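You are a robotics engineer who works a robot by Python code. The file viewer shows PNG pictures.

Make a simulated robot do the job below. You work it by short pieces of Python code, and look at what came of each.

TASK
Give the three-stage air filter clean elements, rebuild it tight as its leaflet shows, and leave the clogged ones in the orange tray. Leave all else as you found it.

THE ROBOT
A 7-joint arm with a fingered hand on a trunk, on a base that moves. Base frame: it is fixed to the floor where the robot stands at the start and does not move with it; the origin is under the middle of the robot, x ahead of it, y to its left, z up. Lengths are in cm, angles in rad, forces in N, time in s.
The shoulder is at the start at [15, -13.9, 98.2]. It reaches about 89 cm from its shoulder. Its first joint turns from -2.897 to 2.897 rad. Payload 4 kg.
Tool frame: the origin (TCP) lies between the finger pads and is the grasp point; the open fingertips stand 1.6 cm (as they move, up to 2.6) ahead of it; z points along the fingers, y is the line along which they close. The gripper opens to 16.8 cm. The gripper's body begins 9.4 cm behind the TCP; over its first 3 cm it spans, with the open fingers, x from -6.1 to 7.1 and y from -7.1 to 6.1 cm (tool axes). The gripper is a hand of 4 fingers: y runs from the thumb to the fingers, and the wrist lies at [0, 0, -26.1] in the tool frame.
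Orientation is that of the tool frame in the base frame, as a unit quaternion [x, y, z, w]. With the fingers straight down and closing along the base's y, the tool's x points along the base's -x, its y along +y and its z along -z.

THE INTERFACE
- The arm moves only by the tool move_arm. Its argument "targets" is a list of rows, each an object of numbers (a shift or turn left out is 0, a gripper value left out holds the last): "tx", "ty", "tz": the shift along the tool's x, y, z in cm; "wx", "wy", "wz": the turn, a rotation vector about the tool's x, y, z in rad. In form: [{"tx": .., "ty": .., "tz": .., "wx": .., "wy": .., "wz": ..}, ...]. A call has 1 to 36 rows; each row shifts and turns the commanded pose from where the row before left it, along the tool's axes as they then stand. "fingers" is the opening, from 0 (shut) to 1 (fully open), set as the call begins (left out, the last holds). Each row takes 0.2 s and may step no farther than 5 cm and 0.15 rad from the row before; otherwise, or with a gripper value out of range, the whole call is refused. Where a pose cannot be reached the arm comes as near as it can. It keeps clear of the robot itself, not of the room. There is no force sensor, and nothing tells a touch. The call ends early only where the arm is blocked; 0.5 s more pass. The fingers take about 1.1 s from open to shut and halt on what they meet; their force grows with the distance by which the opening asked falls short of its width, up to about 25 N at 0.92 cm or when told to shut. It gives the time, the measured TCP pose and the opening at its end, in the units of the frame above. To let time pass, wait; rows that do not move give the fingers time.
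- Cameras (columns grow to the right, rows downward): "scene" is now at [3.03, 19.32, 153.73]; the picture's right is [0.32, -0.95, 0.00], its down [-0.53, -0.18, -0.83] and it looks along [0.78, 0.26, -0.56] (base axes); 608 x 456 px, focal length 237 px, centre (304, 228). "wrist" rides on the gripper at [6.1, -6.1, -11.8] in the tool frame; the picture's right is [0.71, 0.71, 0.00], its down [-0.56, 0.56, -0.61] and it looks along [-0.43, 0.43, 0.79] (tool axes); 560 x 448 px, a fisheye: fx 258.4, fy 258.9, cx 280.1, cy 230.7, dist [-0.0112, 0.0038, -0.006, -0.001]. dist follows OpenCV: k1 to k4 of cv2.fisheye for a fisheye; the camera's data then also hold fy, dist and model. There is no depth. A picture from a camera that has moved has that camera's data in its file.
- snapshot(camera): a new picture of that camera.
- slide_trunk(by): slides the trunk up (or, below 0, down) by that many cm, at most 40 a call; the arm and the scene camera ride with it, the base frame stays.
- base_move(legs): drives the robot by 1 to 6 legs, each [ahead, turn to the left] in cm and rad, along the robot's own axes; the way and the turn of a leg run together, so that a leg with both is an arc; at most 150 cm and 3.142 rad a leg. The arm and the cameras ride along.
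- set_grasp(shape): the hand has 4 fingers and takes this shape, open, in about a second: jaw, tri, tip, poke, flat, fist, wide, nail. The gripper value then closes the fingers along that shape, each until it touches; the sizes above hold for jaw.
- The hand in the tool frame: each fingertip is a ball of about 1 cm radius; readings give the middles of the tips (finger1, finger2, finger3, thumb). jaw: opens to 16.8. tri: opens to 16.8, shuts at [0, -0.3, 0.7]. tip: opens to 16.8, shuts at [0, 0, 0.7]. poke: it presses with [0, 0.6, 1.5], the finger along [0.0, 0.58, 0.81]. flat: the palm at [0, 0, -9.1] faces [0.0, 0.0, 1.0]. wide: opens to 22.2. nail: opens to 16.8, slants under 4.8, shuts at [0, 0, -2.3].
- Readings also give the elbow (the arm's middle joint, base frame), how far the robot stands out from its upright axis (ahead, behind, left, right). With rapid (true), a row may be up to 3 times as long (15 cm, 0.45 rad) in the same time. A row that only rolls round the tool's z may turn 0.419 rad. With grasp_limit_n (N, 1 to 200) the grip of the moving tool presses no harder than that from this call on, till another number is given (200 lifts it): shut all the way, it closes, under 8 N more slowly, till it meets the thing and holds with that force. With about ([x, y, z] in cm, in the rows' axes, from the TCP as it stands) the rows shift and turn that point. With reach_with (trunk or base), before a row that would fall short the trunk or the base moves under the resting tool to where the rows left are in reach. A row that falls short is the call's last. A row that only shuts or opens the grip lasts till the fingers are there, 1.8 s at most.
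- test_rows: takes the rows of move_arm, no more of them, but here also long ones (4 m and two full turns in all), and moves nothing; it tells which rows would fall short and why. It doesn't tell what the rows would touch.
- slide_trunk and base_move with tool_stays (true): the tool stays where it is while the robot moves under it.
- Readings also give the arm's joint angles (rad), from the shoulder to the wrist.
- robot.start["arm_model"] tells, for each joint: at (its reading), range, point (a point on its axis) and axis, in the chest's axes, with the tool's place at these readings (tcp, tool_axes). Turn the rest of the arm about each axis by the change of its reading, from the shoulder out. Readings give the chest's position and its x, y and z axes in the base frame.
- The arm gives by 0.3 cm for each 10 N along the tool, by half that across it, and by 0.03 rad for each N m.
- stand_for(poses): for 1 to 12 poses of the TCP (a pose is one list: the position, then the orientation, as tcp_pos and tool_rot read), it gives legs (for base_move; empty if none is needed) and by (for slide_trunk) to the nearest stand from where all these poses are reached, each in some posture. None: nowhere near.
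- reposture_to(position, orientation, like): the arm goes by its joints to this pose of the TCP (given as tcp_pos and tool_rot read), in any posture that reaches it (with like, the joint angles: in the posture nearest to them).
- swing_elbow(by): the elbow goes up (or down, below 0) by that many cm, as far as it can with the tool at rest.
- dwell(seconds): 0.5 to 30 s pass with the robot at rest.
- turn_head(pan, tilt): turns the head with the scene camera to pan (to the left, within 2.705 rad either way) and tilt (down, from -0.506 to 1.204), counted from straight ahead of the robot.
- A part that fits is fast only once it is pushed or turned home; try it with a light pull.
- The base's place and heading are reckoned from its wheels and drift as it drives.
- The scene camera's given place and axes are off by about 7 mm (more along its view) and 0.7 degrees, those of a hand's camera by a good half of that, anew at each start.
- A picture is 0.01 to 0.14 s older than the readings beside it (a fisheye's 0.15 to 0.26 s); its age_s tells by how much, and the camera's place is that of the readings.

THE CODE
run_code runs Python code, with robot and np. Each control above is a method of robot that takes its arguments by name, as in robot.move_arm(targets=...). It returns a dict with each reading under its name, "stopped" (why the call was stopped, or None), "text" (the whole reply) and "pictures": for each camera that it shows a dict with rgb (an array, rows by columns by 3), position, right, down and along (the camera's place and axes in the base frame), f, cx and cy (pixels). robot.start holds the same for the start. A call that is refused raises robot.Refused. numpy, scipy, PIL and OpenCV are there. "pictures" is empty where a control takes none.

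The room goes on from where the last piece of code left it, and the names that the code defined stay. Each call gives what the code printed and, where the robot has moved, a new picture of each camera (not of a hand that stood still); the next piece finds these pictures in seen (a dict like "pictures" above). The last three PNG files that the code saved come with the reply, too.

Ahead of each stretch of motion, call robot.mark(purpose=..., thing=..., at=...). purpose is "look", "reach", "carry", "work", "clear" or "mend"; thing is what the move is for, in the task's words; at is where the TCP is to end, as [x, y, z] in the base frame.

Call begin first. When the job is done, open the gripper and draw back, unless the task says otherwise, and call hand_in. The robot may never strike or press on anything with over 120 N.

Request:
begin()

```text
The code runs in /workdir/runs/start0.
clock: 0.0
tcp_pos: [40.69, -5.99, 110.15]
tool_rot: [0.0, 1.0, 0.001, 0.0]
grip_width: 16.75
shape: jaw
fingertips: [[9.26, -0.02, 0.68], [0.03, 9.29, 0.71], [-9.29, -0.04, 0.68], [-0.01, -9.23, 0.76]]
joint angles: [0.997, -1.133, -0.162, 1.735, -0.62, 1.569, -0.813]
elbow: [14.48, -13.83, 132.82]
trunk travel left (down, up): [-54.6, 4.4]
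robot x, y, heading: [0.4, -0.08, -0.001]
stands out: [51.2, 25.5, 26.7, 26.7]
chest position: [-0.05, -0.04, 106.25]
chest axes: [[1.0, 0.0, 0.0], [0.0, 1.0, 0.0], [0.0, 0.0, 1.0]]
head pan, tilt: [0.321, 0.599]
at 0 s; pictures: scene, wrist
```

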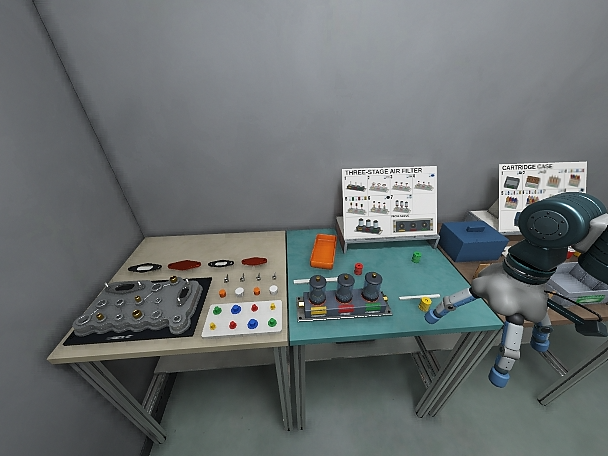

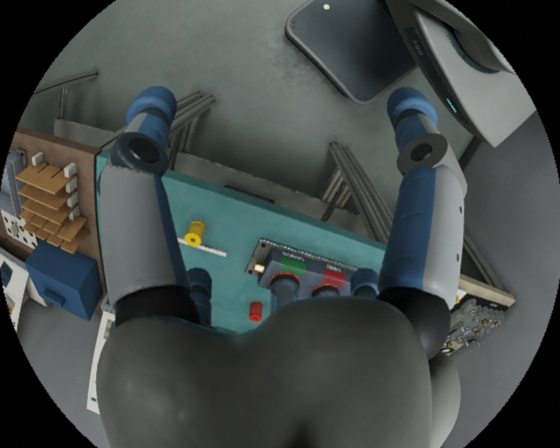

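```python
from PIL import Image
import numpy as np, cv2
print(robot.start.keys())
for k,v in robot.start.items():
    if k!='pictures': print(k, v)
P=robot.start['pictures']
for c in P:
    print(c,{k:(v if k!='rgb' else v.shape) for k,v in P[c].items()})
def crop(p,x0,y0,x1,y1,s,name):
    im=Image.fromarray(p['rgb'] if isinstance(p,dict) else p).crop((x0,y0,x1,y1)).resize((int((x1-x0)*s),int((y1-y0)*s)),Image.LANCZOS)
    im.save(name)
crop(P['scene'],330,155,450,255,9,'a.png')
crop(P['scene'],280,220,470,350,6,'b.png')
crop(P['wrist'],150,190,400,350,4,'c.png')
```

```text
dict_keys(['stopped', 'text', 'clock', 'tcp_pos', 'tool_rot', 'grip_width', 'shape', 'fingertips', 'joint angles', 'elbow', 'trunk travel left (down, up)', 'robot x, y, heading', 'stands out', 'chest position', 'chest axes', 'head pan, tilt', 'pictures', 'arm_model'])
stopped None
text clock: 0.0
tcp_pos: [40.69, -5.99, 110.15]
tool_rot: [0.0, 1.0, 0.001, 0.0]
grip_width: 16.75
shape: jaw
fingertips: [[9.26, -0.02, 0.68], [0.03, 9.29, 0.71], [-9.29, -0.04, 0.68], [-0.01, -9.23, 0.76]]
joint angles: [0.997, -1.133, -0.162, 1.735, -0.62, 1.569, -0.813]
elbow: [14.48, -13.83, 132.82]
trunk travel left (down, up): [-54.6, 4.4]
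robot x, y, heading: [0.4, -0.08, -0.001]
stands out: [51.2, 25.5, 26.7, 26.7]
chest position: [-0.05, -0.04, 106.25]
chest axes: [[1.0, 0.0, 0.0], [0.0, 1.0, 0.0], [0.0, 0.0, 1.0]]
head pan, tilt: [0.321, 0.599]
clock 0.0
tcp_pos [40.69, -5.99, 110.15]
tool_rot [0.0, 1.0, 0.001, 0.0]
grip_width 16.75
shape jaw
fingertips [[9.26, -0.02, 0.68], [0.03, 9.29, 0.71], [-9.29, -0.04, 0.68], [-0.01, -9.23, 0.76]]
joint angles [0.997, -1.133, -0.162, 1.735, -0.62, 1.569, -0.813]
elbow [14.48, -13.83, 132.82]
trunk travel left (down, up) [-54.6, 4.4]
robot x, y, heading [0.4, -0.08, -0.001]
stands out [51.2, 25.5, 26.7, 26.7]
chest position [-0.05, -0.04, 106.25]
chest axes [[1.0, 0.0, 0.0], [0.0, 1.0, 0.0], [0.0, 0.0, 1.0]]
head pan, tilt [0.321, 0.599]
arm_model {'at': [0.99658, -1.13324, -0.16197, 1.73503, -0.62012, 1.5687, -0.81402], 'range': [[-2.86234, 2.86234], [-2.35619, 2.35619], [-1.46608, 2.05949], [0.03491, 2.56563], [-1.46608, 1.46608], [-2.00713, 2.00713], [-3.00197, 3.00197]], 'point': [[6.0, 0.0, -15.97], [15.02, -13.94, -7.97], [15.02, -13.94, 0.01], [14.34, -14.03, 26.47], [35.3, -11.15, 30.02], [40.75, -6.01, 30.01], [40.74, -6.0, 23.01]], 'axis': [[0.0, 0.0, -1.0], [0.0, 0.0, -1.0], [-0.1361, 0.9907, 0.0], [-0.1361, 0.9907, 0.0], [-0.0022, -0.0003, -1.0], [-0.6866, 0.7271, 0.0013], [-0.0007, 0.0011, -1.0]], 'slides': [False, False, False, False, False, False, False], 'tcp': [40.73, -5.98, 3.93], 'tool_axes': [[-1.0, 0.0001, 0.0007], [0.0001, 1.0, 0.0011], [-0.0007, 0.0011, -1.0]]}
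scene {'position': array([  3.03,  19.32, 153.73]), 'right': array([ 0.3164, -0.9486,  0.    ]), 'down': array([-0.5342, -0.1782, -0.8263]), 'along': array([ 0.7839,  0.2615, -0.5632]), 'f': 236.6, 'cx': 304.0, 'cy': 228.0, 'age_s': 0.099, 'rgb': (456, 608, 3)}
wrist {'position': array([ 34.64, -12.23, 122.15]), 'right': array([-0.7079,  0.7063,  0.0016]), 'down': array([0.5581, 0.5579, 0.6143]), 'along': array([ 0.433 ,  0.4357, -0.7891]), 'f': 258.4, 'cx': 280.1, 'cy': 230.7, 'fy': 258.9, 'dist': array([-0.0112,  0.0038, -0.006 , -0.001 ]), 'model': 'fisheye', 'age_s': 0.217, 'rgb': (448, 560, 3)}
at 0 s; pictures: a.png, b.png, c.png
```

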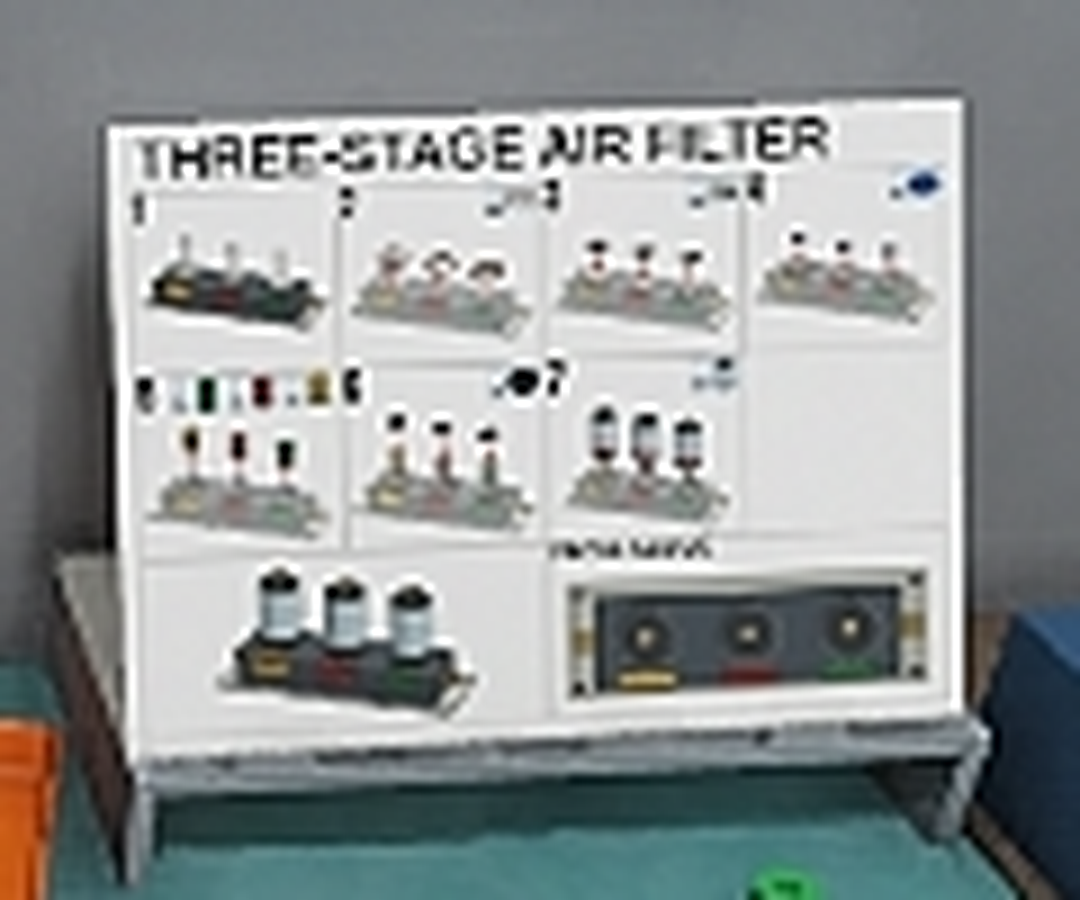

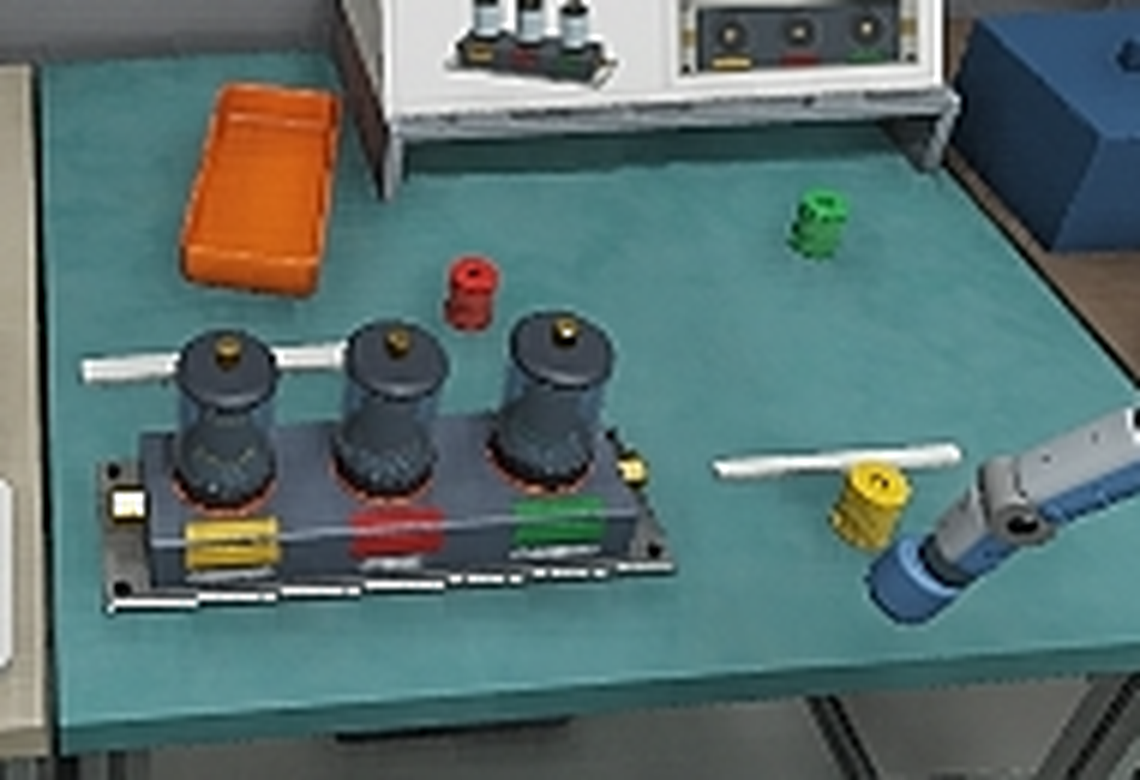

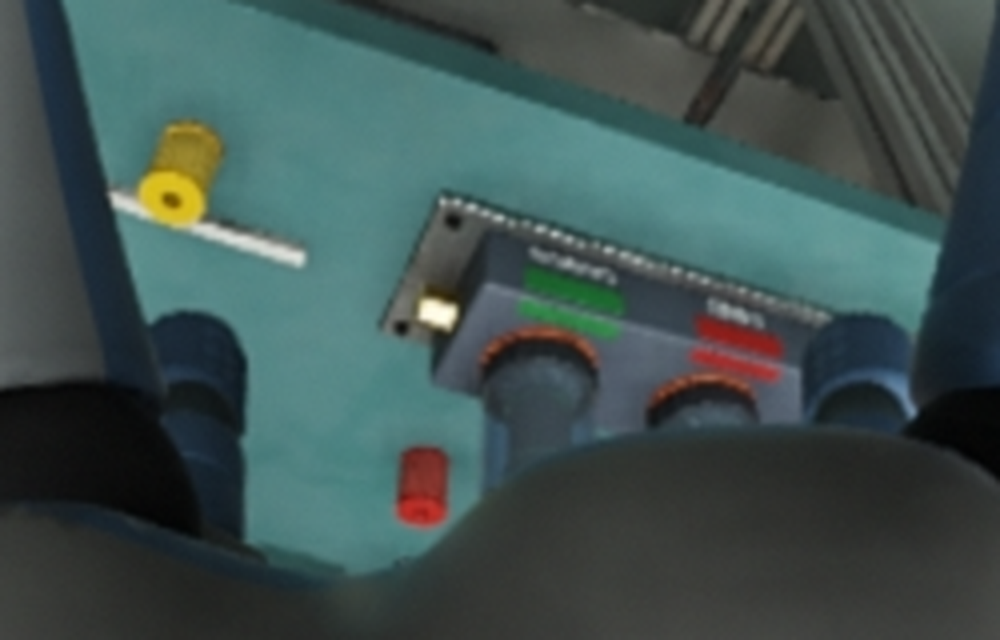

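```python
from scipy.spatial.transform import Rotation as Rot
def ray(p,u,v):
    if p.get('model')=='fisheye':
        K=np.array([[p['f'],0,p['cx']],[0,p['fy'],p['cy']],[0,0,1.]])
        xd=(u-p['cx'])/p['f']; yd=(v-p['cy'])/p['fy']
        td=np.hypot(xd,yd); k=p['dist']; t=td
        for _ in range(20):
            t=td/(1+k[0]*t**2+k[1]*t**4+k[2]*t**6+k[3]*t**8)
        s=np.sin(t)/td if td>1e-9 else 1
        d=np.array([xd*s,yd*s,np.cos(t)])
    else:
        d=np.array([(u-p['cx'])/p['f'],(v-p['cy'])/p['f'],1.])
    d=d[0]*p['right']+d[1]*p['down']+d[2]*p['along']
    return np.array(p['position'],float), d/np.linalg.norm(d)
def proj(p,X):
    X=np.asarray(X,float)-p['position']
    x,y,z=X@p['right'],X@p['down'],X@p['along']
    if p.get('model')=='fisheye':
        r=np.hypot(x,y); t=np.arctan2(r,z); k=p['dist']
        td=t*(1+k[0]*t**2+k[1]*t**4+k[2]*t**6+k[3]*t**8)
        return np.stack([p['cx']+p['f']*td*x/r, p['cy']+p['fy']*td*y/r],-1)
    return np.stack([p['cx']+p['f']*x/z,p['cy']+p['f']*y/z],-1)
def onz(p,u,v,z):
    o,d=ray(p,u,v); return o+d*(z-o[2])/d[2]
def tri(*obs):
    A=np.zeros((3,3));b=np.zeros(3);R=[]
    for p,u,v in obs:
        o,d=ray(p,u,v); M=np.eye(3)-np.outer(d,d); A+=M;b+=M@o;R.append((o,M))
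    X=np.linalg.solve(A,b)
    return X.round(2),[round(float(np.linalg.norm(M@(X-o))),2) for o,M in R]
S0,W0=P['scene'],P['wrist']
print('yellow top',tri((S0,280+881/6,220+483/6),(W0,150+172/4,190+199/4)))
print('red top',tri((S0,280+474/6,220+272/6),(W0,150+422/4,190+514/4)))
print('plate screw',tri((S0,280+654/6,220+551/6),(W0,150+453/4,190+220/4)))
print('bar end',tri((S0,280+715/6,220+467/6),(W0,150+305/4,190+260/4)))
print('brass',tri((S0,280+632/6,220+469/6),(W0,150+437/4,190+313/4)))
```

```text
yellow top (array([64.96, -3.26, 89.14]), [0.09, 0.09])
red top (array([75.39, 20.52, 88.88]), [0.04, 0.04])
plate screw (array([59.22,  8.02, 85.8 ]), [0.02, 0.02])
bar end (array([66.55,  4.75, 85.61]), [0.06, 0.06])
brass (array([62.15,  9.86, 88.59]), [0.04, 0.04])
at 0 s; pictures: none, as the robot has not moved
```

```python
def B(x,y): return (280+x/6,220+y/6)
for n,(x,y),z in [('table FL',(60,728),85),('table front R',(1130,620),85),('table BL',(40,68),85),('table right edge',(1130,400),85),
  ('plate FL',(108,606),85.5),('plate FR',(676,568),85.5),('plate BL',(98,460),85.5),('green top',(825,203),89),('green bot',(815,245),85),('tray FL',(183,255),88),('tray FR',(322,265),88),('tray BL',(222,88),88),('tray BR',(338,95),88),
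  ('stand L foot',(390,198),85),('stand R foot',(932,168),85),('barL a',(84,372),85.5),('bar R b',(960,455),85.5),('bowlY',(228,350),101),('bowlR',(398,342),101),('bowlG',(566,330),101)]:
    print(n,onz(S0,*B(x,y),z).round(1))
for uv in [(290,430),(420,415),(165,440)]:
    print(onz(S0,*uv,0).round(1))
```

```text
table FL [39.5 36.  85. ]
table front R [ 63.5 -16.7  85. ]
table BL [93.1 58.6 85. ]
table right edge [ 81.  -20.2  85. ]
plate FL [46.5 35.9 85.5]
plate FR [58.7  6.8 85.5]
plate BL [55.6 39.8 85.5]
green top [89.9 -1.8 89. ]
green bot [90.2 -2.1 85. ]
tray FL [71.7 39.5 88. ]
tray FR [73.8 30.3 88. ]
tray BL [91.1 42.2 88. ]
tray BR [93.1 33.3 88. ]
stand L foot [85.7 27.6 85. ]
stand R foot [102.3 -11.1  85. ]
barL a [61.9 43.  85.5]
bar R b [72.3 -9.2 85.5]
bowlY [ 52.2  31.3 101. ]
bowlR [ 55.4  23.3 101. ]
bowlG [ 59.   15.3 101. ]
[40.5 39.4  0. ]
[ 68.4 -24.2   0. ]
[17.1 97.  -0. ]
at 0 s; pictures: none, as the robot has not moved
```

```python
# bowl height from verticality
for nm,top,bot in [('Y',(228,350),(225,472)),('R',(398,342),(385,462)),('G',(566,330),(543,452))]:
    for zb in (90,91,92):
        c=onz(S0,*B(*bot),zb); o,d=ray(S0,*B(*top)); s=((c-o)[:2]@d[:2])/(d[:2]@d[:2]); print(nm,zb,c.round(1),(o+s*d).round(1))
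print('head corner',tri((S0,*B(640,513)),(W0,150+484/4,190+284/4)))
AM=robot.start['arm_model']
q0=np.array(AM['at']);PT=np.array(AM['point']);AX=np.array(AM['axis']);RG=np.array(AM['range'])
T0p=np.array(AM['tcp']);T0R=np.array(AM['tool_axes']).T
def fk(q,full=False):
    R=np.eye(3);t=np.zeros(3);pts=[];axs=[]
    for i in range(7):
        a=AX[i]/np.linalg.norm(AX[i])
        pts.append(R@PT[i]+t);axs.append(R@a)
        Ri=Rot.from_rotvec(a*(q[i]-q0[i])).as_matrix()
        t=R@(PT[i]-Ri@PT[i])+t; R=R@Ri
    if full: return R@T0p+t,R@T0R,np.array(pts),np.array(axs)
    return R@T0p+t,R@T0R
def ik(p,R,q,it=100):
    q=np.array(q,float)
    for _ in range(it):
        pp,RR,pts,axs=fk(q,True)
        e=np.r_[p-pp,30*Rot.from_matrix(R@RR.T).as_rotvec()]
        if np.linalg.norm(e)<0.01: break
        J=np.vstack([np.cross(axs,pp-pts).T,30*axs.T])
        dq=J.T@np.linalg.solve(J@J.T+1.0*np.eye(6),e)
        dq*=min(1,0.2/np.abs(dq).max())
        q=np.clip(q+dq,RG[:,0],RG[:,1])
    return q,np.linalg.norm(e)
def Rdown(yaw): return Rot.from_euler('z',yaw).as_matrix()@np.diag([-1.,1,-1])
for z in (87,95,102,112):
    print('z',z)
    for y in (20,10,0,-10,-20,-30):
        s=''
        q=q0
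        for x in range(30,84,3):
            q,e=ik(np.array([x,y,z-106.25]),Rdown(0),q)
            s+=' %2d'%x if e<0.1 else ' --'
        print('%4d'%y,s)
```

```text
Y 90 [53.6 31.4 90. ] [53.5 31.6 99.6]
Y 91 [52.8 31.3 91. ] [ 52.7  31.4 100.4]
Y 92 [52.  31.1 92. ] [ 52.   31.2 101.3]
R 90 [57.1 23.2 90. ] [57.  23.4 99.4]
R 91 [56.2 23.1 91. ] [ 56.2  23.3 100.2]
R 92 [55.4 23.  92. ] [ 55.4  23.3 101.1]
G 90 [60.6 14.9 90. ] [60.6 15.2 99.5]
G 91 [59.7 14.9 91. ] [ 59.7  15.2 100.3]
G 92 [58.8 15.  92. ] [ 58.8  15.3 101.2]
head corner (array([58.45,  9.44, 89.52]), [0.02, 0.02])
z 87
  20  30 33 36 39 42 45 48 51 54 57 60 63 66 69 72 -- -- --
  10  30 33 36 39 42 45 48 51 54 57 60 63 66 69 72 75 -- --
   0  30 33 36 39 42 45 48 51 54 57 60 63 66 69 72 75 -- --
 -10  30 33 36 39 42 45 48 51 54 57 60 63 66 69 72 75 -- --
 -20  30 33 36 39 42 45 48 51 54 57 60 63 66 69 72 -- -- --
 -30  30 33 36 39 42 45 48 51 54 57 60 63 66 69 -- -- -- --
z 95
  20  30 33 36 39 42 45 48 51 54 57 60 63 66 69 72 -- -- --
  10  30 33 36 39 42 45 48 51 54 57 60 63 66 69 72 75 -- --
   0  30 33 36 39 42 45 48 51 54 57 60 63 66 69 72 75 -- --
 -10  30 33 36 39 42 45 48 51 54 57 60 63 66 69 72 75 -- --
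 -20  30 33 36 39 42 45 48 51 54 57 60 63 66 69 72 -- -- --
 -30  30 33 36 39 42 45 48 51 54 57 60 63 66 69 -- -- -- --
z 102
  20  30 33 36 39 42 45 48 51 54 57 60 63 66 69 -- -- -- --
  10  30 33 36 39 42 45 48 51 54 57 60 63 66 69 72 -- -- --
   0  30 33 36 39 42 45 48 51 54 57 60 63 66 69 72 -- -- --
 -10  30 33 36 39 42 45 48 51 54 57 60 63 66 69 72 -- -- --
 -20  30 33 36 39 42 45 48 51 54 57 60 63 66 69 -- -- -- --
 -30  30 33 36 39 42 45 48 51 54 57 60 63 66 -- -- -- -- --
z 112
  20  30 33 36 39 42 45 48 51 54 57 60 63 -- -- -- -- -- --
  10  30 33 36 39 42 45 48 51 54 57 60 63 66 -- -- -- -- --
   0  30 33 36 39 42 45 48 51 54 57 60 63 66 -- -- -- -- --
 -10  30 33 36 39 42 45 48 51 54 57 60 63 66 -- -- -- -- --
 -20  30 33 36 39 42 45 48 51 54 57 60 63 -- -- -- -- -- --
 -30  30 33 36 39 42 45 48 51 54 57 60 -- -- -- -- -- -- --
at 0 s; pictures: none, as the robot has not moved
```

```python
def headaxes(pan,tilt):
    al=np.array([np.cos(pan)*np.cos(tilt),np.sin(pan)*np.cos(tilt),-np.sin(tilt)]); r=np.array([np.sin(pan),-np.cos(pan),0]); return r,np.cross(al,r),al
cor=[(342,169),(437,166),(437,234),(344,240)]
D=np.array([ray(S0,*c)[1] for c in cor])
best=[]
for pan in np.arange(-0.9,1.0,0.02):
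    for tilt in np.arange(-0.3,1.2,0.02):
        r,d,a=headaxes(pan,tilt); z=D@a
        if z.min()<0.1: continue
        u=304+236.6*D@r/z; v=228+236.6*D@d/z
        if u.min()<20 or u.max()>588 or v.min()<20 or v.max()>436: continue
        best.append((cv2.contourArea(np.c_[u,v].astype(np.float32)),round(pan,2),round(tilt,2)))
best.sort(reverse=True); print(best[:8], cv2.contourArea(np.array(cor,np.float32)))
cand=[b for b in best if b[1]>0.2 and b[2]>0.6]; print(cand[:3])
robot.mark(purpose='look',thing='leaflet',at=[40.7,-6,110.1])
r=robot.turn_head(pan=cand[0][1],tilt=cand[0][2])
print(r['text'])
def avg(cam,n=8):
    ps=[robot.snapshot(camera=cam)['pictures'][cam] for _ in range(n)]
    p=dict(ps[-1]); p['rgb']=np.mean([q['rgb'].astype(float) for q in ps],0).round().astype(np.uint8); return p
S1=avg('scene',4)
uv=np.array([proj(S1,S0['position']+110*d) for d in D]); print(uv)
H=cv2.getPerspectiveTransform(uv.astype(np.float32),np.float32([[60,60],[1340,60],[1340,1000],[60,1000]]))
Image.fromarray(cv2.warpPerspective(S1['rgb'],H,(1400,1060),flags=cv2.INTER_LANCZOS4)).save('a.png')
```

```text
[(14667.969903367746, np.float64(0.58), np.float64(1.1)), (14561.26847115811, np.float64(0.6), np.float64(0.04)), (14446.275708201749, np.float64(0.6), np.float64(1.08)), (14410.816357137635, np.float64(0.58), np.float64(0.02)), (14252.247707067989, np.float64(0.62), np.float64(0.08)), (14131.590082434297, np.float64(0.58), np.float64(1.08)), (14055.261734765954, np.float64(0.6), np.float64(0.06)), (14034.657735294662, np.float64(0.64), np.float64(0.12))] 6537.5
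[(14667.969903367746, np.float64(0.58), np.float64(1.1)), (14446.275708201749, np.float64(0.6), np.float64(1.08)), (14131.590082434297, np.float64(0.58), np.float64(1.08))]
clock: 1.3
tcp_pos: [40.69, -5.99, 110.15]
tool_rot: [0.0, 1.0, 0.001, 0.0]
grip_width: 16.75
shape: jaw
fingertips: [[9.26, -0.02, 0.68], [0.03, 9.29, 0.71], [-9.29, -0.04, 0.68], [-0.01, -9.23, 0.76]]
joint angles: [0.997, -1.133, -0.162, 1.735, -0.62, 1.569, -0.813]
elbow: [14.48, -13.83, 132.82]
trunk travel left (down, up): [-54.6, 4.4]
robot x, y, heading: [0.4, -0.08, -0.001]
stands out: [51.2, 25.5, 26.7, 26.7]
chest position: [-0.05, -0.04, 106.25]
chest axes: [[1.0, 0.0, 0.0], [0.0, 1.0, 0.0], [0.0, 0.0, 1.0]]
head pan, tilt: [0.579, 1.1]
[[4.47465771e+02 5.76833409e-01]
 [6.04178553e+02 8.50893906e+00]
 [5.37644756e+02 1.22763980e+02]
 [4.12754766e+02 1.12885460e+02]]
at 1 s; pictures: scene, wrist, a.png
```

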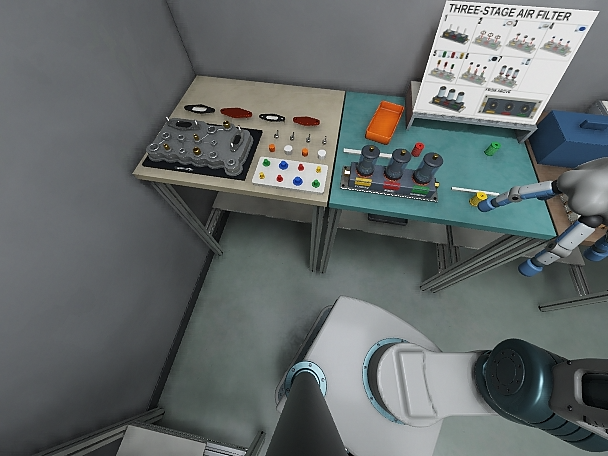

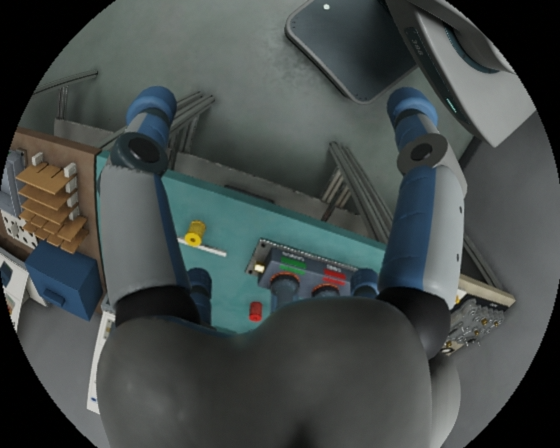

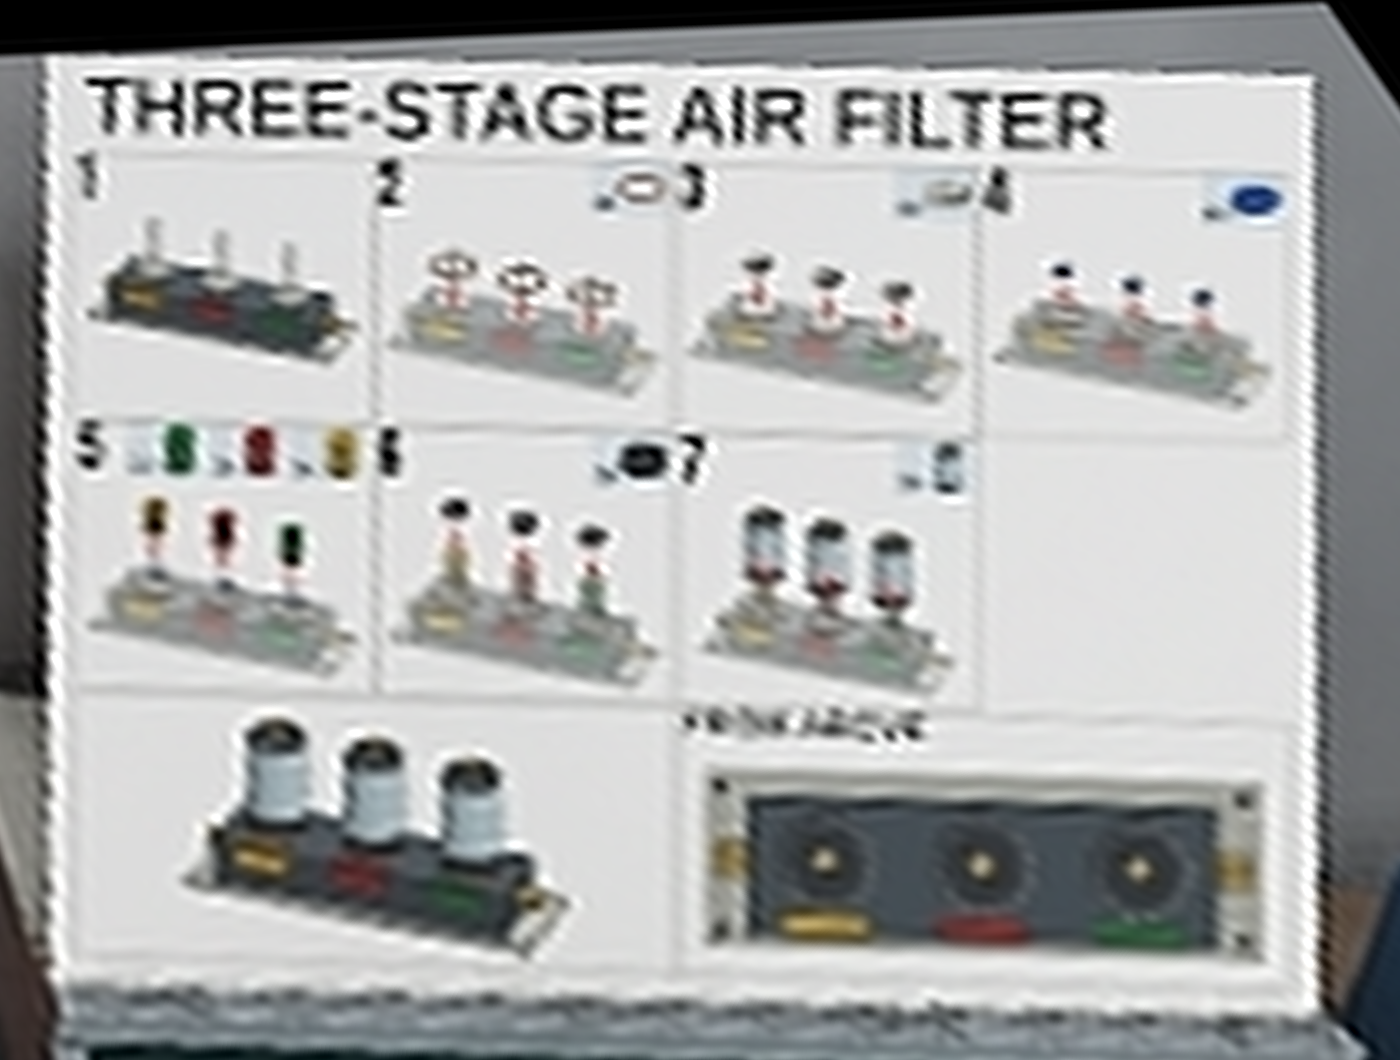

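```python
W=cv2.warpPerspective(S1['rgb'],np.diag([2,2,1.])@H,(2800,2120),flags=cv2.INTER_CUBIC)
Image.fromarray(W[820:1440,740:2000]).save('a.png')
crop(S1,330,90,520,220,7,'b.png')
print({k:v for k,v in S1.items() if k!='rgb'})
```

```text
{'position': array([ -0.4 ,  19.97, 149.59]), 'right': array([ 0.5477, -0.8367,  0.    ]), 'down': array([-0.7453, -0.4879, -0.4545]), 'along': array([ 0.3802,  0.2489, -0.8908]), 'f': 236.6, 'cx': 304.0, 'cy': 228.0, 'age_s': 0.102}
at 1 s; pictures: a.png, b.png
```

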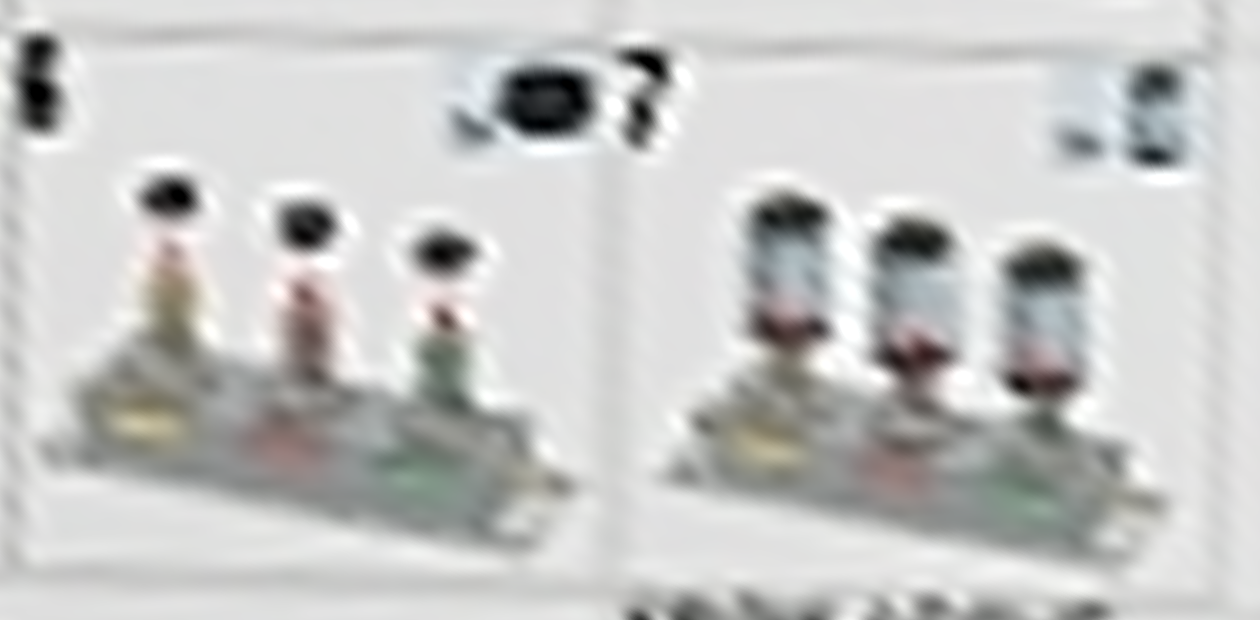

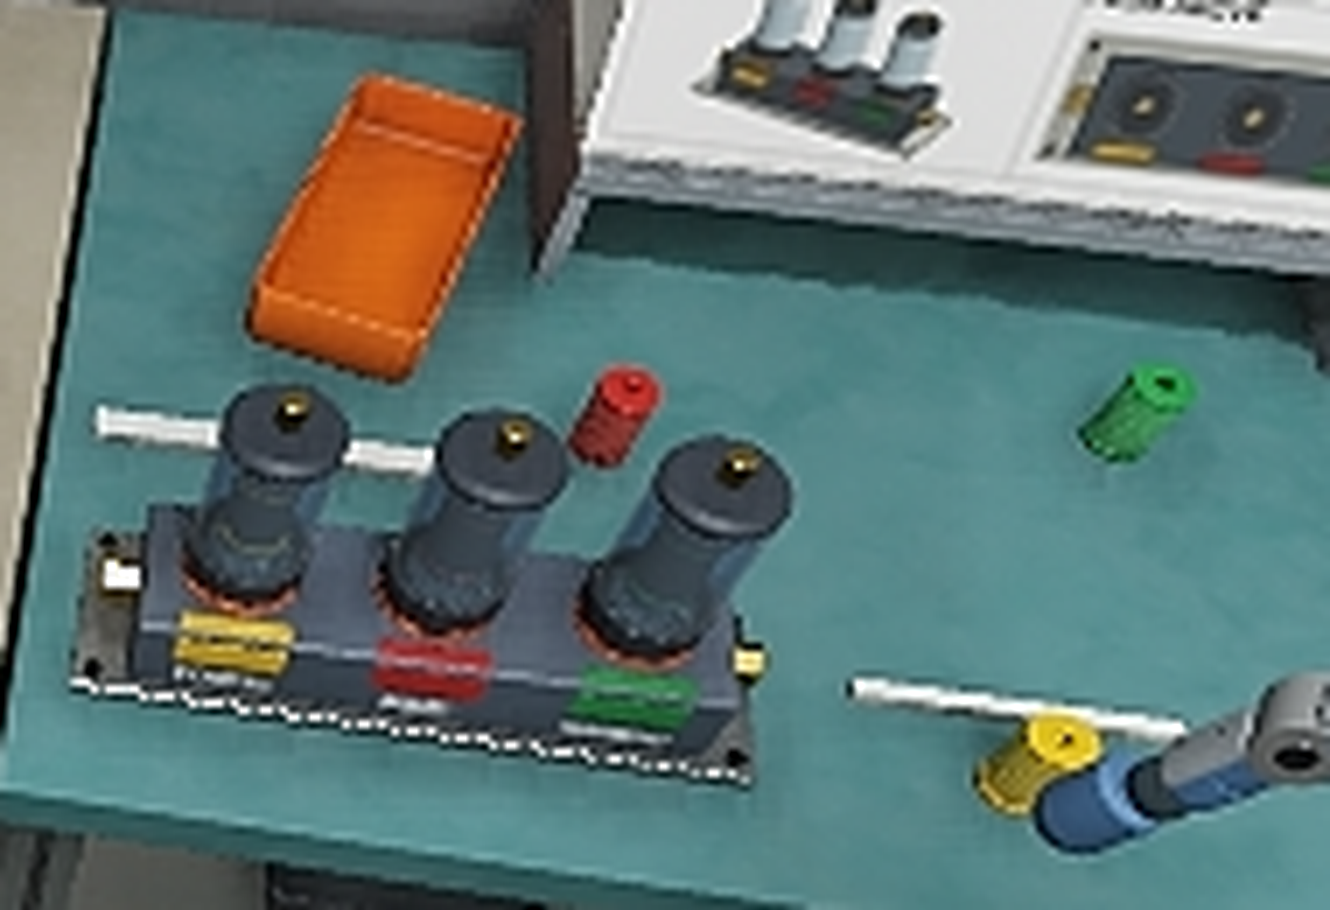

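```python
robot.mark(purpose='reach',thing='three-stage air filter',at=[58.5,12.3,110.1])
r=robot.base_move(legs=[[11,0],[8,0.41]])
print(r['text'])
S2=avg('scene',4);W2=avg('wrist',4)
Image.fromarray(W2['rgb']).resize((1400,1120),Image.LANCZOS).save('a.png')
crop(S2,360,130,608,380,5,'b.png')
```

```text
clock: 4.0
tcp_pos: [58.89, 12.94, 110.05]
tool_rot: [-0.21, 0.978, 0.0, -0.002]
grip_width: 16.75
shape: jaw
fingertips: [[9.26, -0.02, 0.68], [0.03, 9.29, 0.71], [-9.29, -0.04, 0.68], [-0.01, -9.23, 0.76]]
joint angles: [0.997, -1.131, -0.162, 1.737, -0.621, 1.569, -0.815]
elbow: [38.07, -4.96, 132.78]
trunk travel left (down, up): [-54.6, 4.4]
robot x, y, heading: [19.51, 1.78, 0.421]
stands out: [51.2, 26.4, 26.7, 26.7]
chest position: [19.39, 1.7, 106.13]
chest axes: [[0.9118, 0.4107, -0.0002], [-0.4107, 0.9118, -0.0001], [0.0001, 0.0002, 1.0]]
head pan, tilt: [0.579, 1.1]
at 4 s; pictures: scene, wrist, a.png, b.png
```

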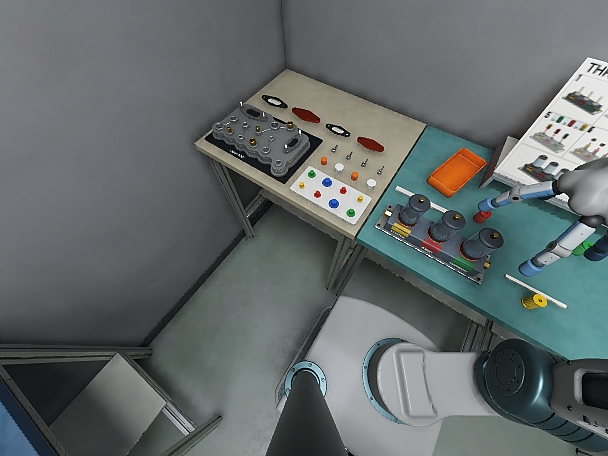

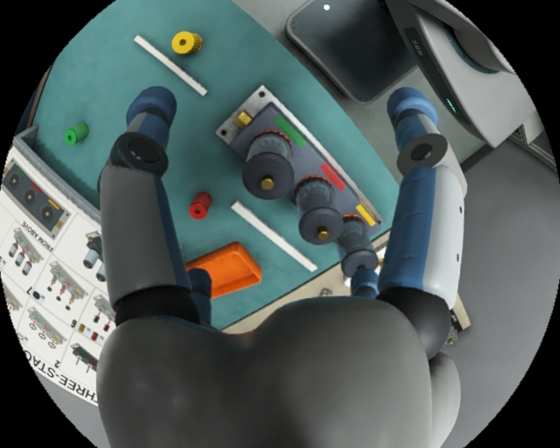

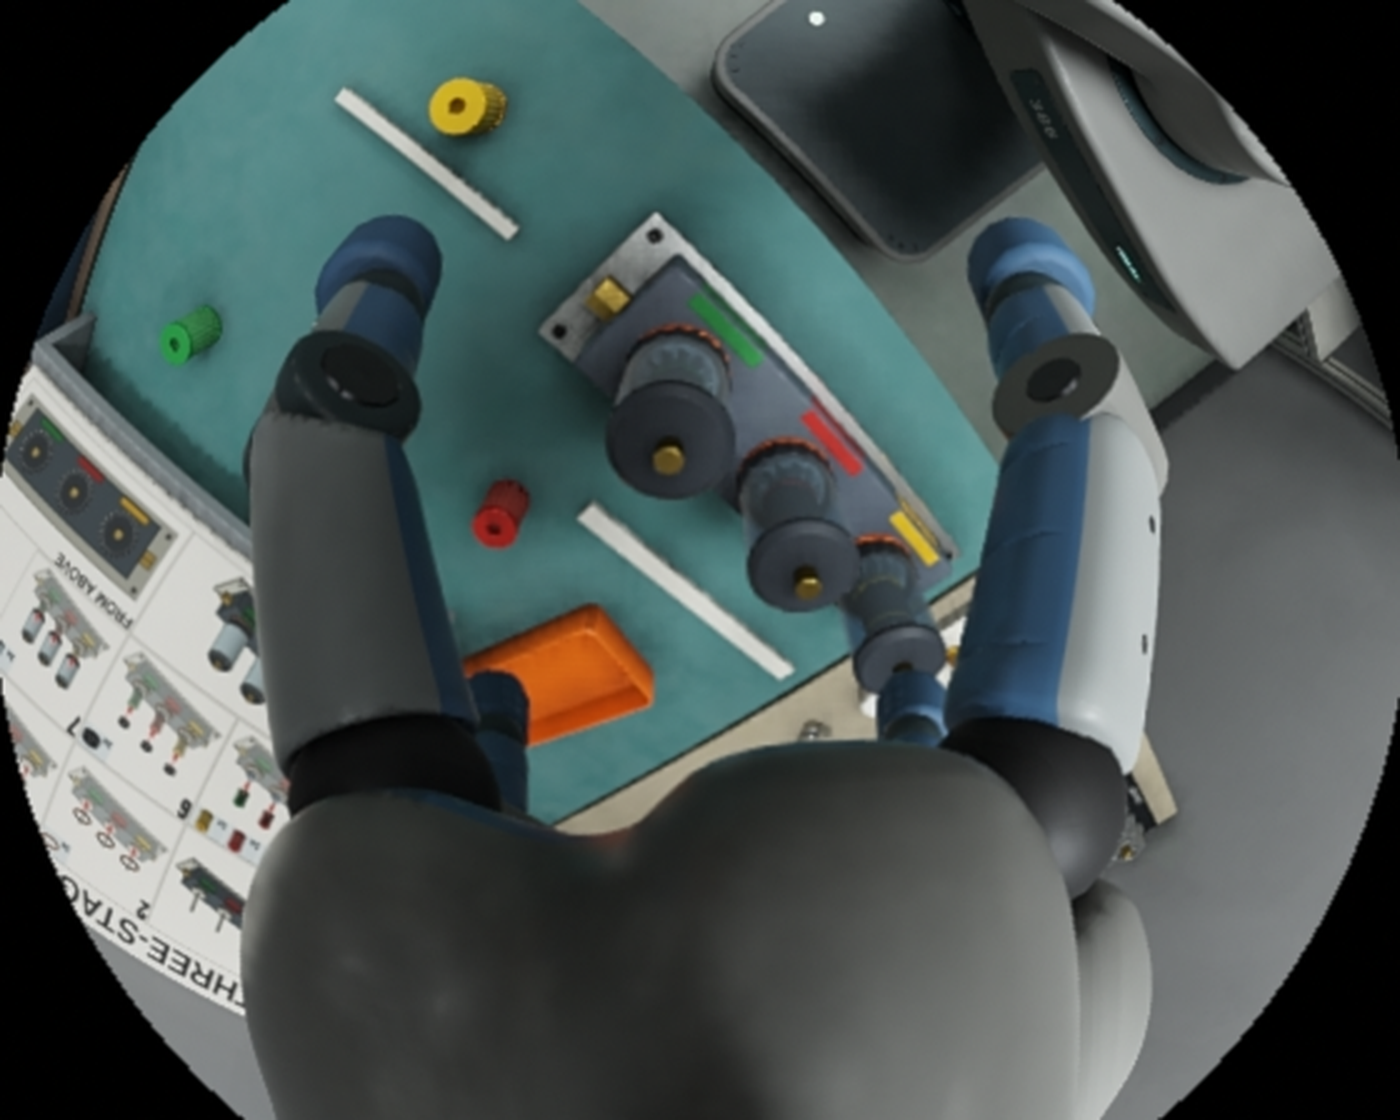

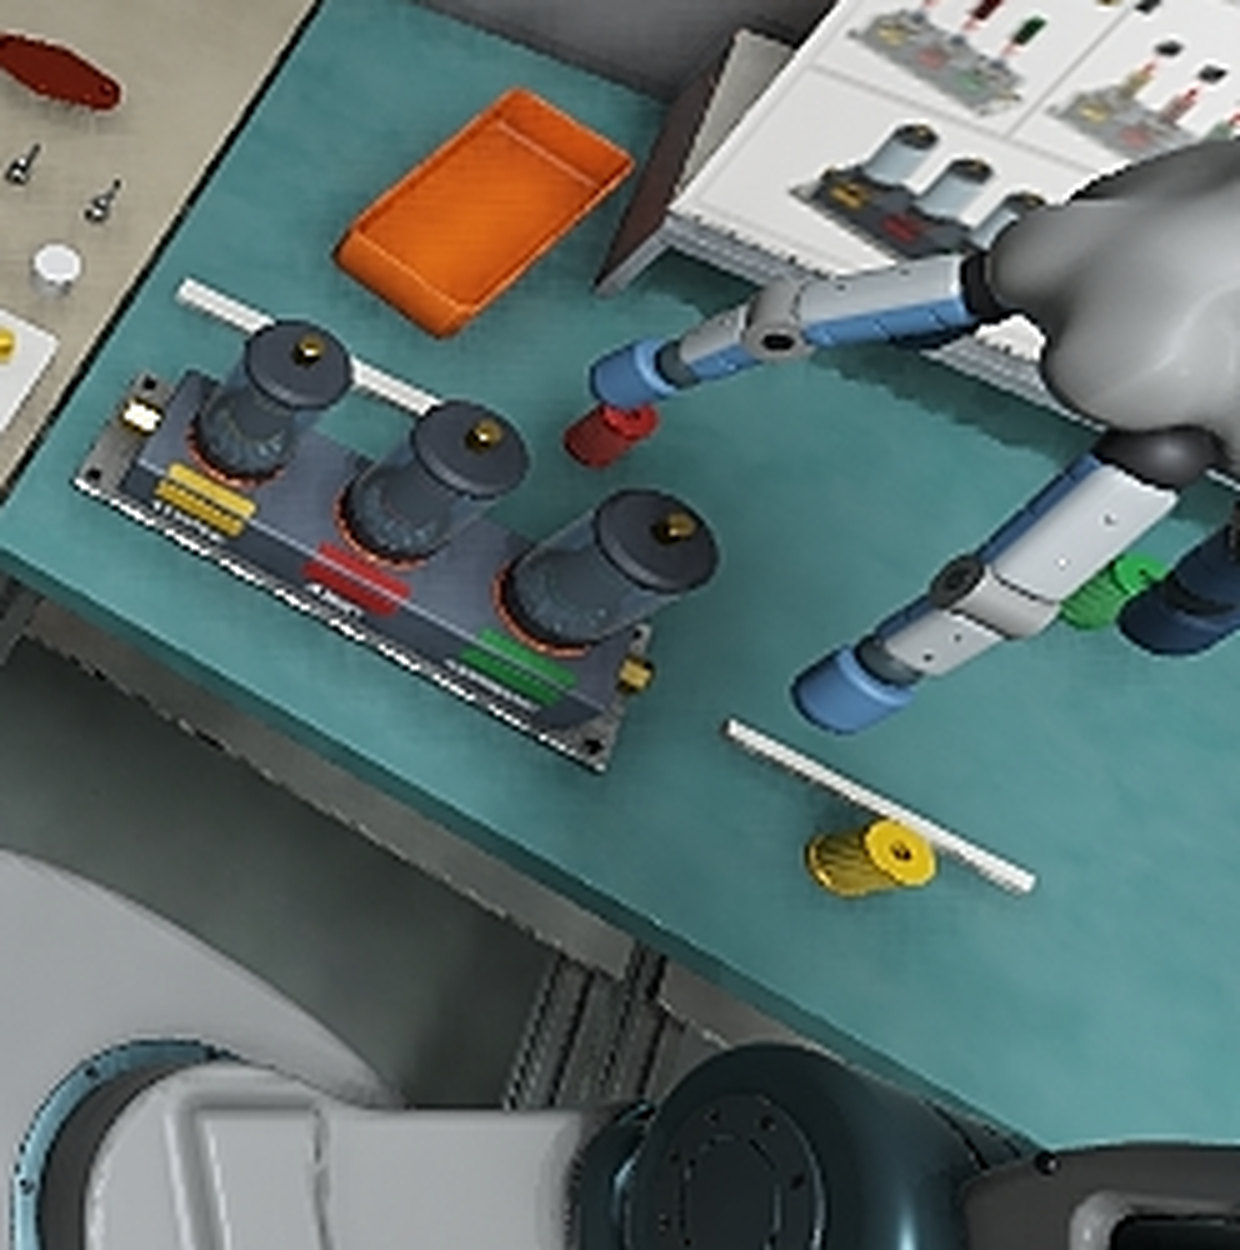

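```python
def virt(p,target,fov,size=900,up=(0,0,1),name=None):
    a=np.asarray(target,float)-p['position']; a/=np.linalg.norm(a)
    r_=np.cross(a,up); r_/=np.linalg.norm(r_); d=np.cross(a,r_)
    f=size/2/np.tan(fov/2); u,v=np.meshgrid(np.arange(size),np.arange(size))
    X=p['position']+a+((u-size/2)/f)[...,None]*r_+((v-size/2)/f)[...,None]*d
    m=proj(p,X).astype(np.float32)
    im=cv2.remap(p['rgb'],m[...,0],m[...,1],cv2.INTER_LANCZOS4)
    if name: Image.fromarray(im).save(name)
    return dict(position=p['position'],right=r_,down=d,along=a,f=f,cx=size/2,cy=size/2,rgb=im)
o,d=ray(W2,45,280); virt(W2,o+d,0.55,1100,name='a.png')
def Wp(x,y): return (W2,x/2.5-0.5,y/2.5-0.5)
def Sp(x,y): return (S2,360+x/5-0.5,130+y/5-0.5)
for n,w,s in [('Gknob',(669,459),(680,525)),('Rknob',(808,586),(486,434)),('Gcap',(670,438),(656,541)),('Rcap',(803,564),(470,448)),('Ycap',(899,659),(298,364)),
              ('yel top',(457,105),(902,852)),('red top',(494,528),(632,420)),('screw',(655,235),(594,747)),('screw2',(559,331),(640,632)),('barR end',(514,234),(728,728)),('barR end2',(340,94),(1030,883)),('barL end',(790,672),(183,290)),('tray c',(652,682),(350,232)),('grn top',(175,345),(1145,572)),('head c',(680,260),(572,712))]:
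    print(n,tri(Wp(*w),Sp(*s)))
crop(W2,200,80,400,290,6,'b.png')
```

```text
Gknob (array([61.35, 15.55, 99.37]), [0.22, 0.22])
Rknob (array([57.87, 23.9 , 99.05]), [0.15, 0.15])
Gcap (array([61.34, 15.46, 97.67]), [0.24, 0.24])
Rcap (array([57.92, 23.85, 97.52]), [0.23, 0.23])
Ycap (array([54.42, 32.23, 97.4 ]), [0.15, 0.15])
yel top (array([65.68, -2.61, 89.43]), [0.06, 0.06])
red top (array([76.3 , 20.86, 88.24]), [0.0, 0.0])
screw (array([59.91,  8.42, 85.81]), [0.07, 0.07])
screw2 (array([67.07, 11.44, 86.32]), [0.13, 0.13])
barR end (array([67.11,  5.11, 85.67]), [0.09, 0.09])
barR end2 (array([72.32, -8.04, 86.66]), [0.02, 0.02])
barL end (array([62.69, 43.71, 85.03]), [0.04, 0.04])
tray c (array([73.94, 40.42, 86.07]), [0.67, 0.67])
grn top (array([89.86, -0.92, 89.87]), [0.43, 0.43])
head c (array([59.17, 10.32, 87.31]), [0.37, 0.37])
at 4 s; pictures: a.png, b.png
```

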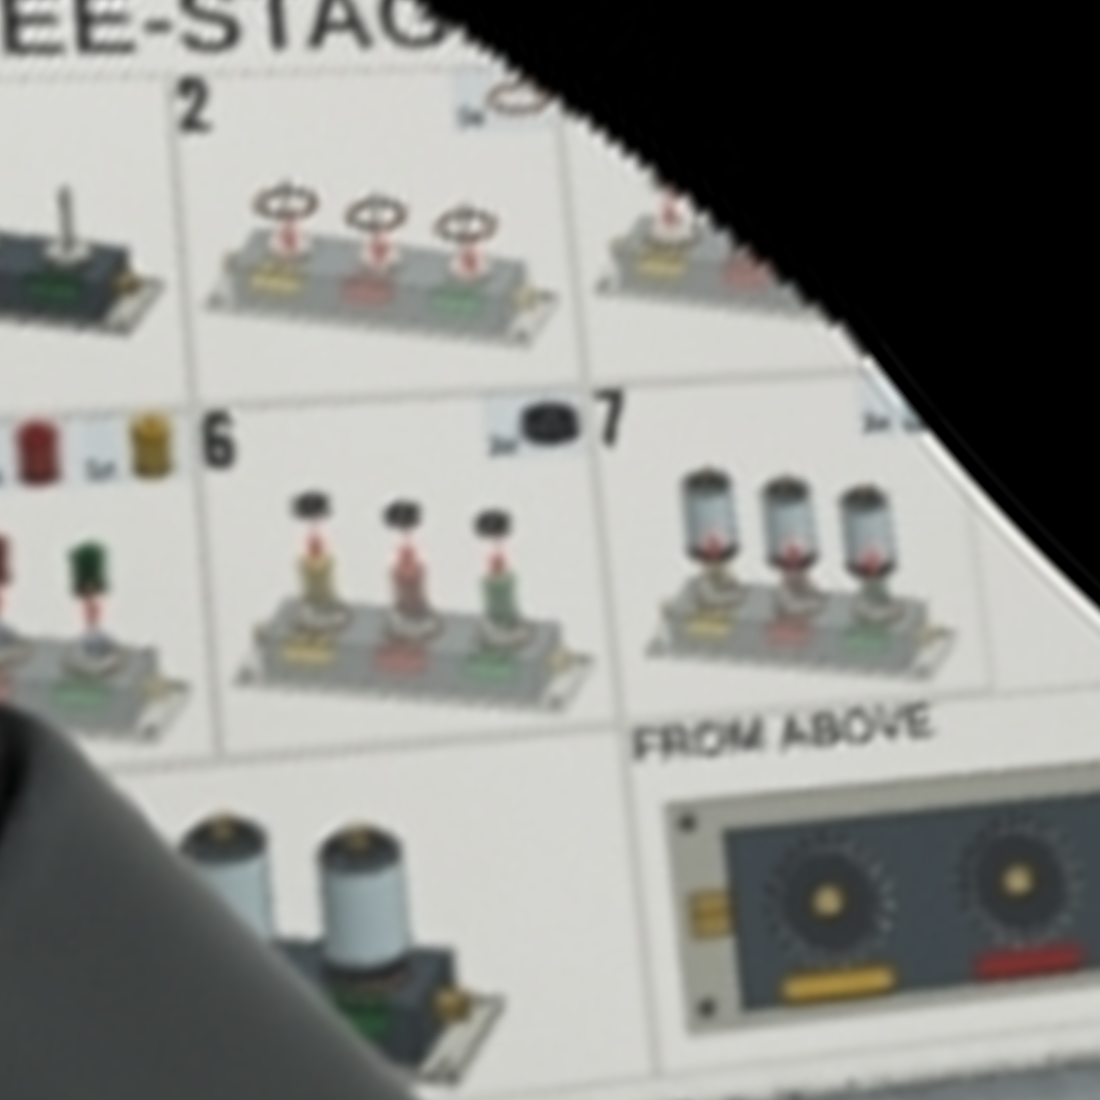

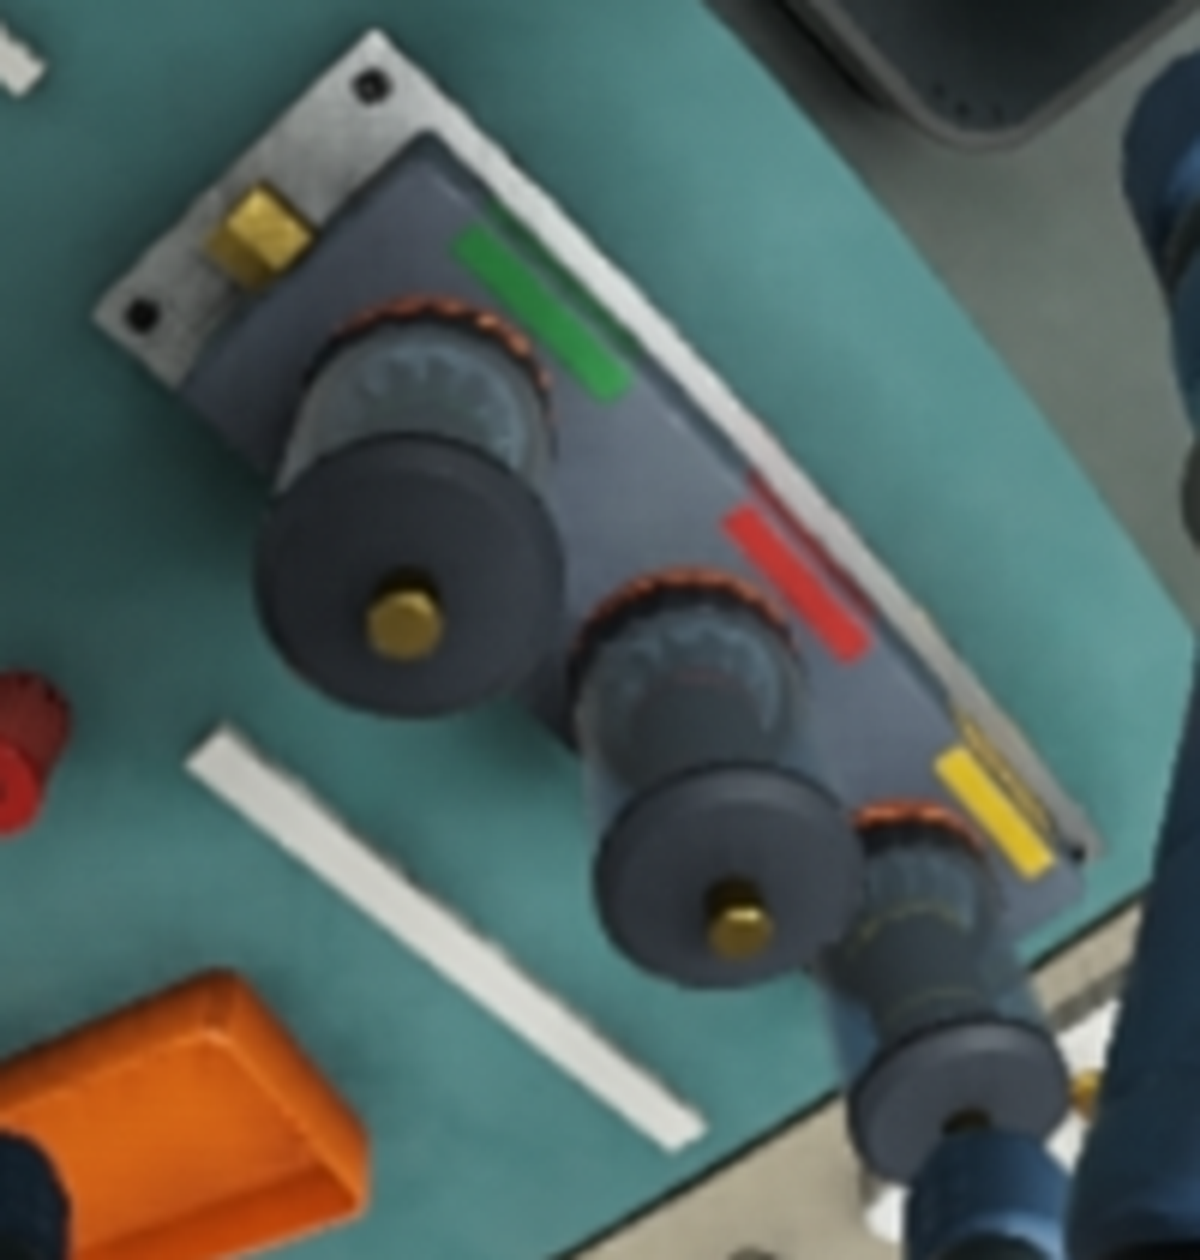

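```python
O=np.array([57.9,23.85,0]); TH=0.391
N=np.array([np.cos(TH),np.sin(TH),0]);T=np.array([-np.sin(TH),np.cos(TH),0]);Z=np.array([0,0,1.])
def L(n,t,z): return O+n*N+t*T+z*Z
def toL(X): X=np.asarray(X,float); return np.array([(X-O)@N,(X-O)@T,X[2]]).round(2)
def ortho(p,z,n0,n1,t0,t1,s=20,grid=5):
    tt,nn=np.meshgrid(np.arange(t1,t0,-1/s),np.arange(n1,n0,-1/s))
    X=O+nn[...,None]*N+tt[...,None]*T+z*Z
    m=proj(p,X).astype(np.float32)
    im=cv2.remap(p['rgb'],m[...,0],m[...,1],cv2.INTER_CUBIC).copy()
    if grid:
        for n in np.arange(np.ceil(n0/grid)*grid,n1,grid):
            for t in np.arange(np.ceil(t0/grid)*grid,t1,grid):
                cv2.drawMarker(im,(int((t1-t)*s),int((n1-n)*s)),(255,255,0),cv2.MARKER_CROSS,7,1)
            cv2.putText(im,'%g'%n,(2,int((n1-n)*s)+4),0,0.45,(255,0,255),1)
        for t in np.arange(np.ceil(t0/grid)*grid,t1,grid): cv2.putText(im,'%g'%t,(int((t1-t)*s)-10,12),0,0.45,(255,0,255),1)
    return im
Image.fromarray(ortho(S2,85.3,-14,46,-55,24,17)).save('a.png')
Image.fromarray(ortho(W2,85.3,-14,46,-55,24,17)).save('b.png')
Image.fromarray(np.vstack([ortho(W2,97.5,-5,5,-14,14,45,1),ortho(S2,97.5,-5,5,-14,14,45,1)])).save('c.png')
```

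```text
at 4 s; pictures: a.png, b.png, c.png
```

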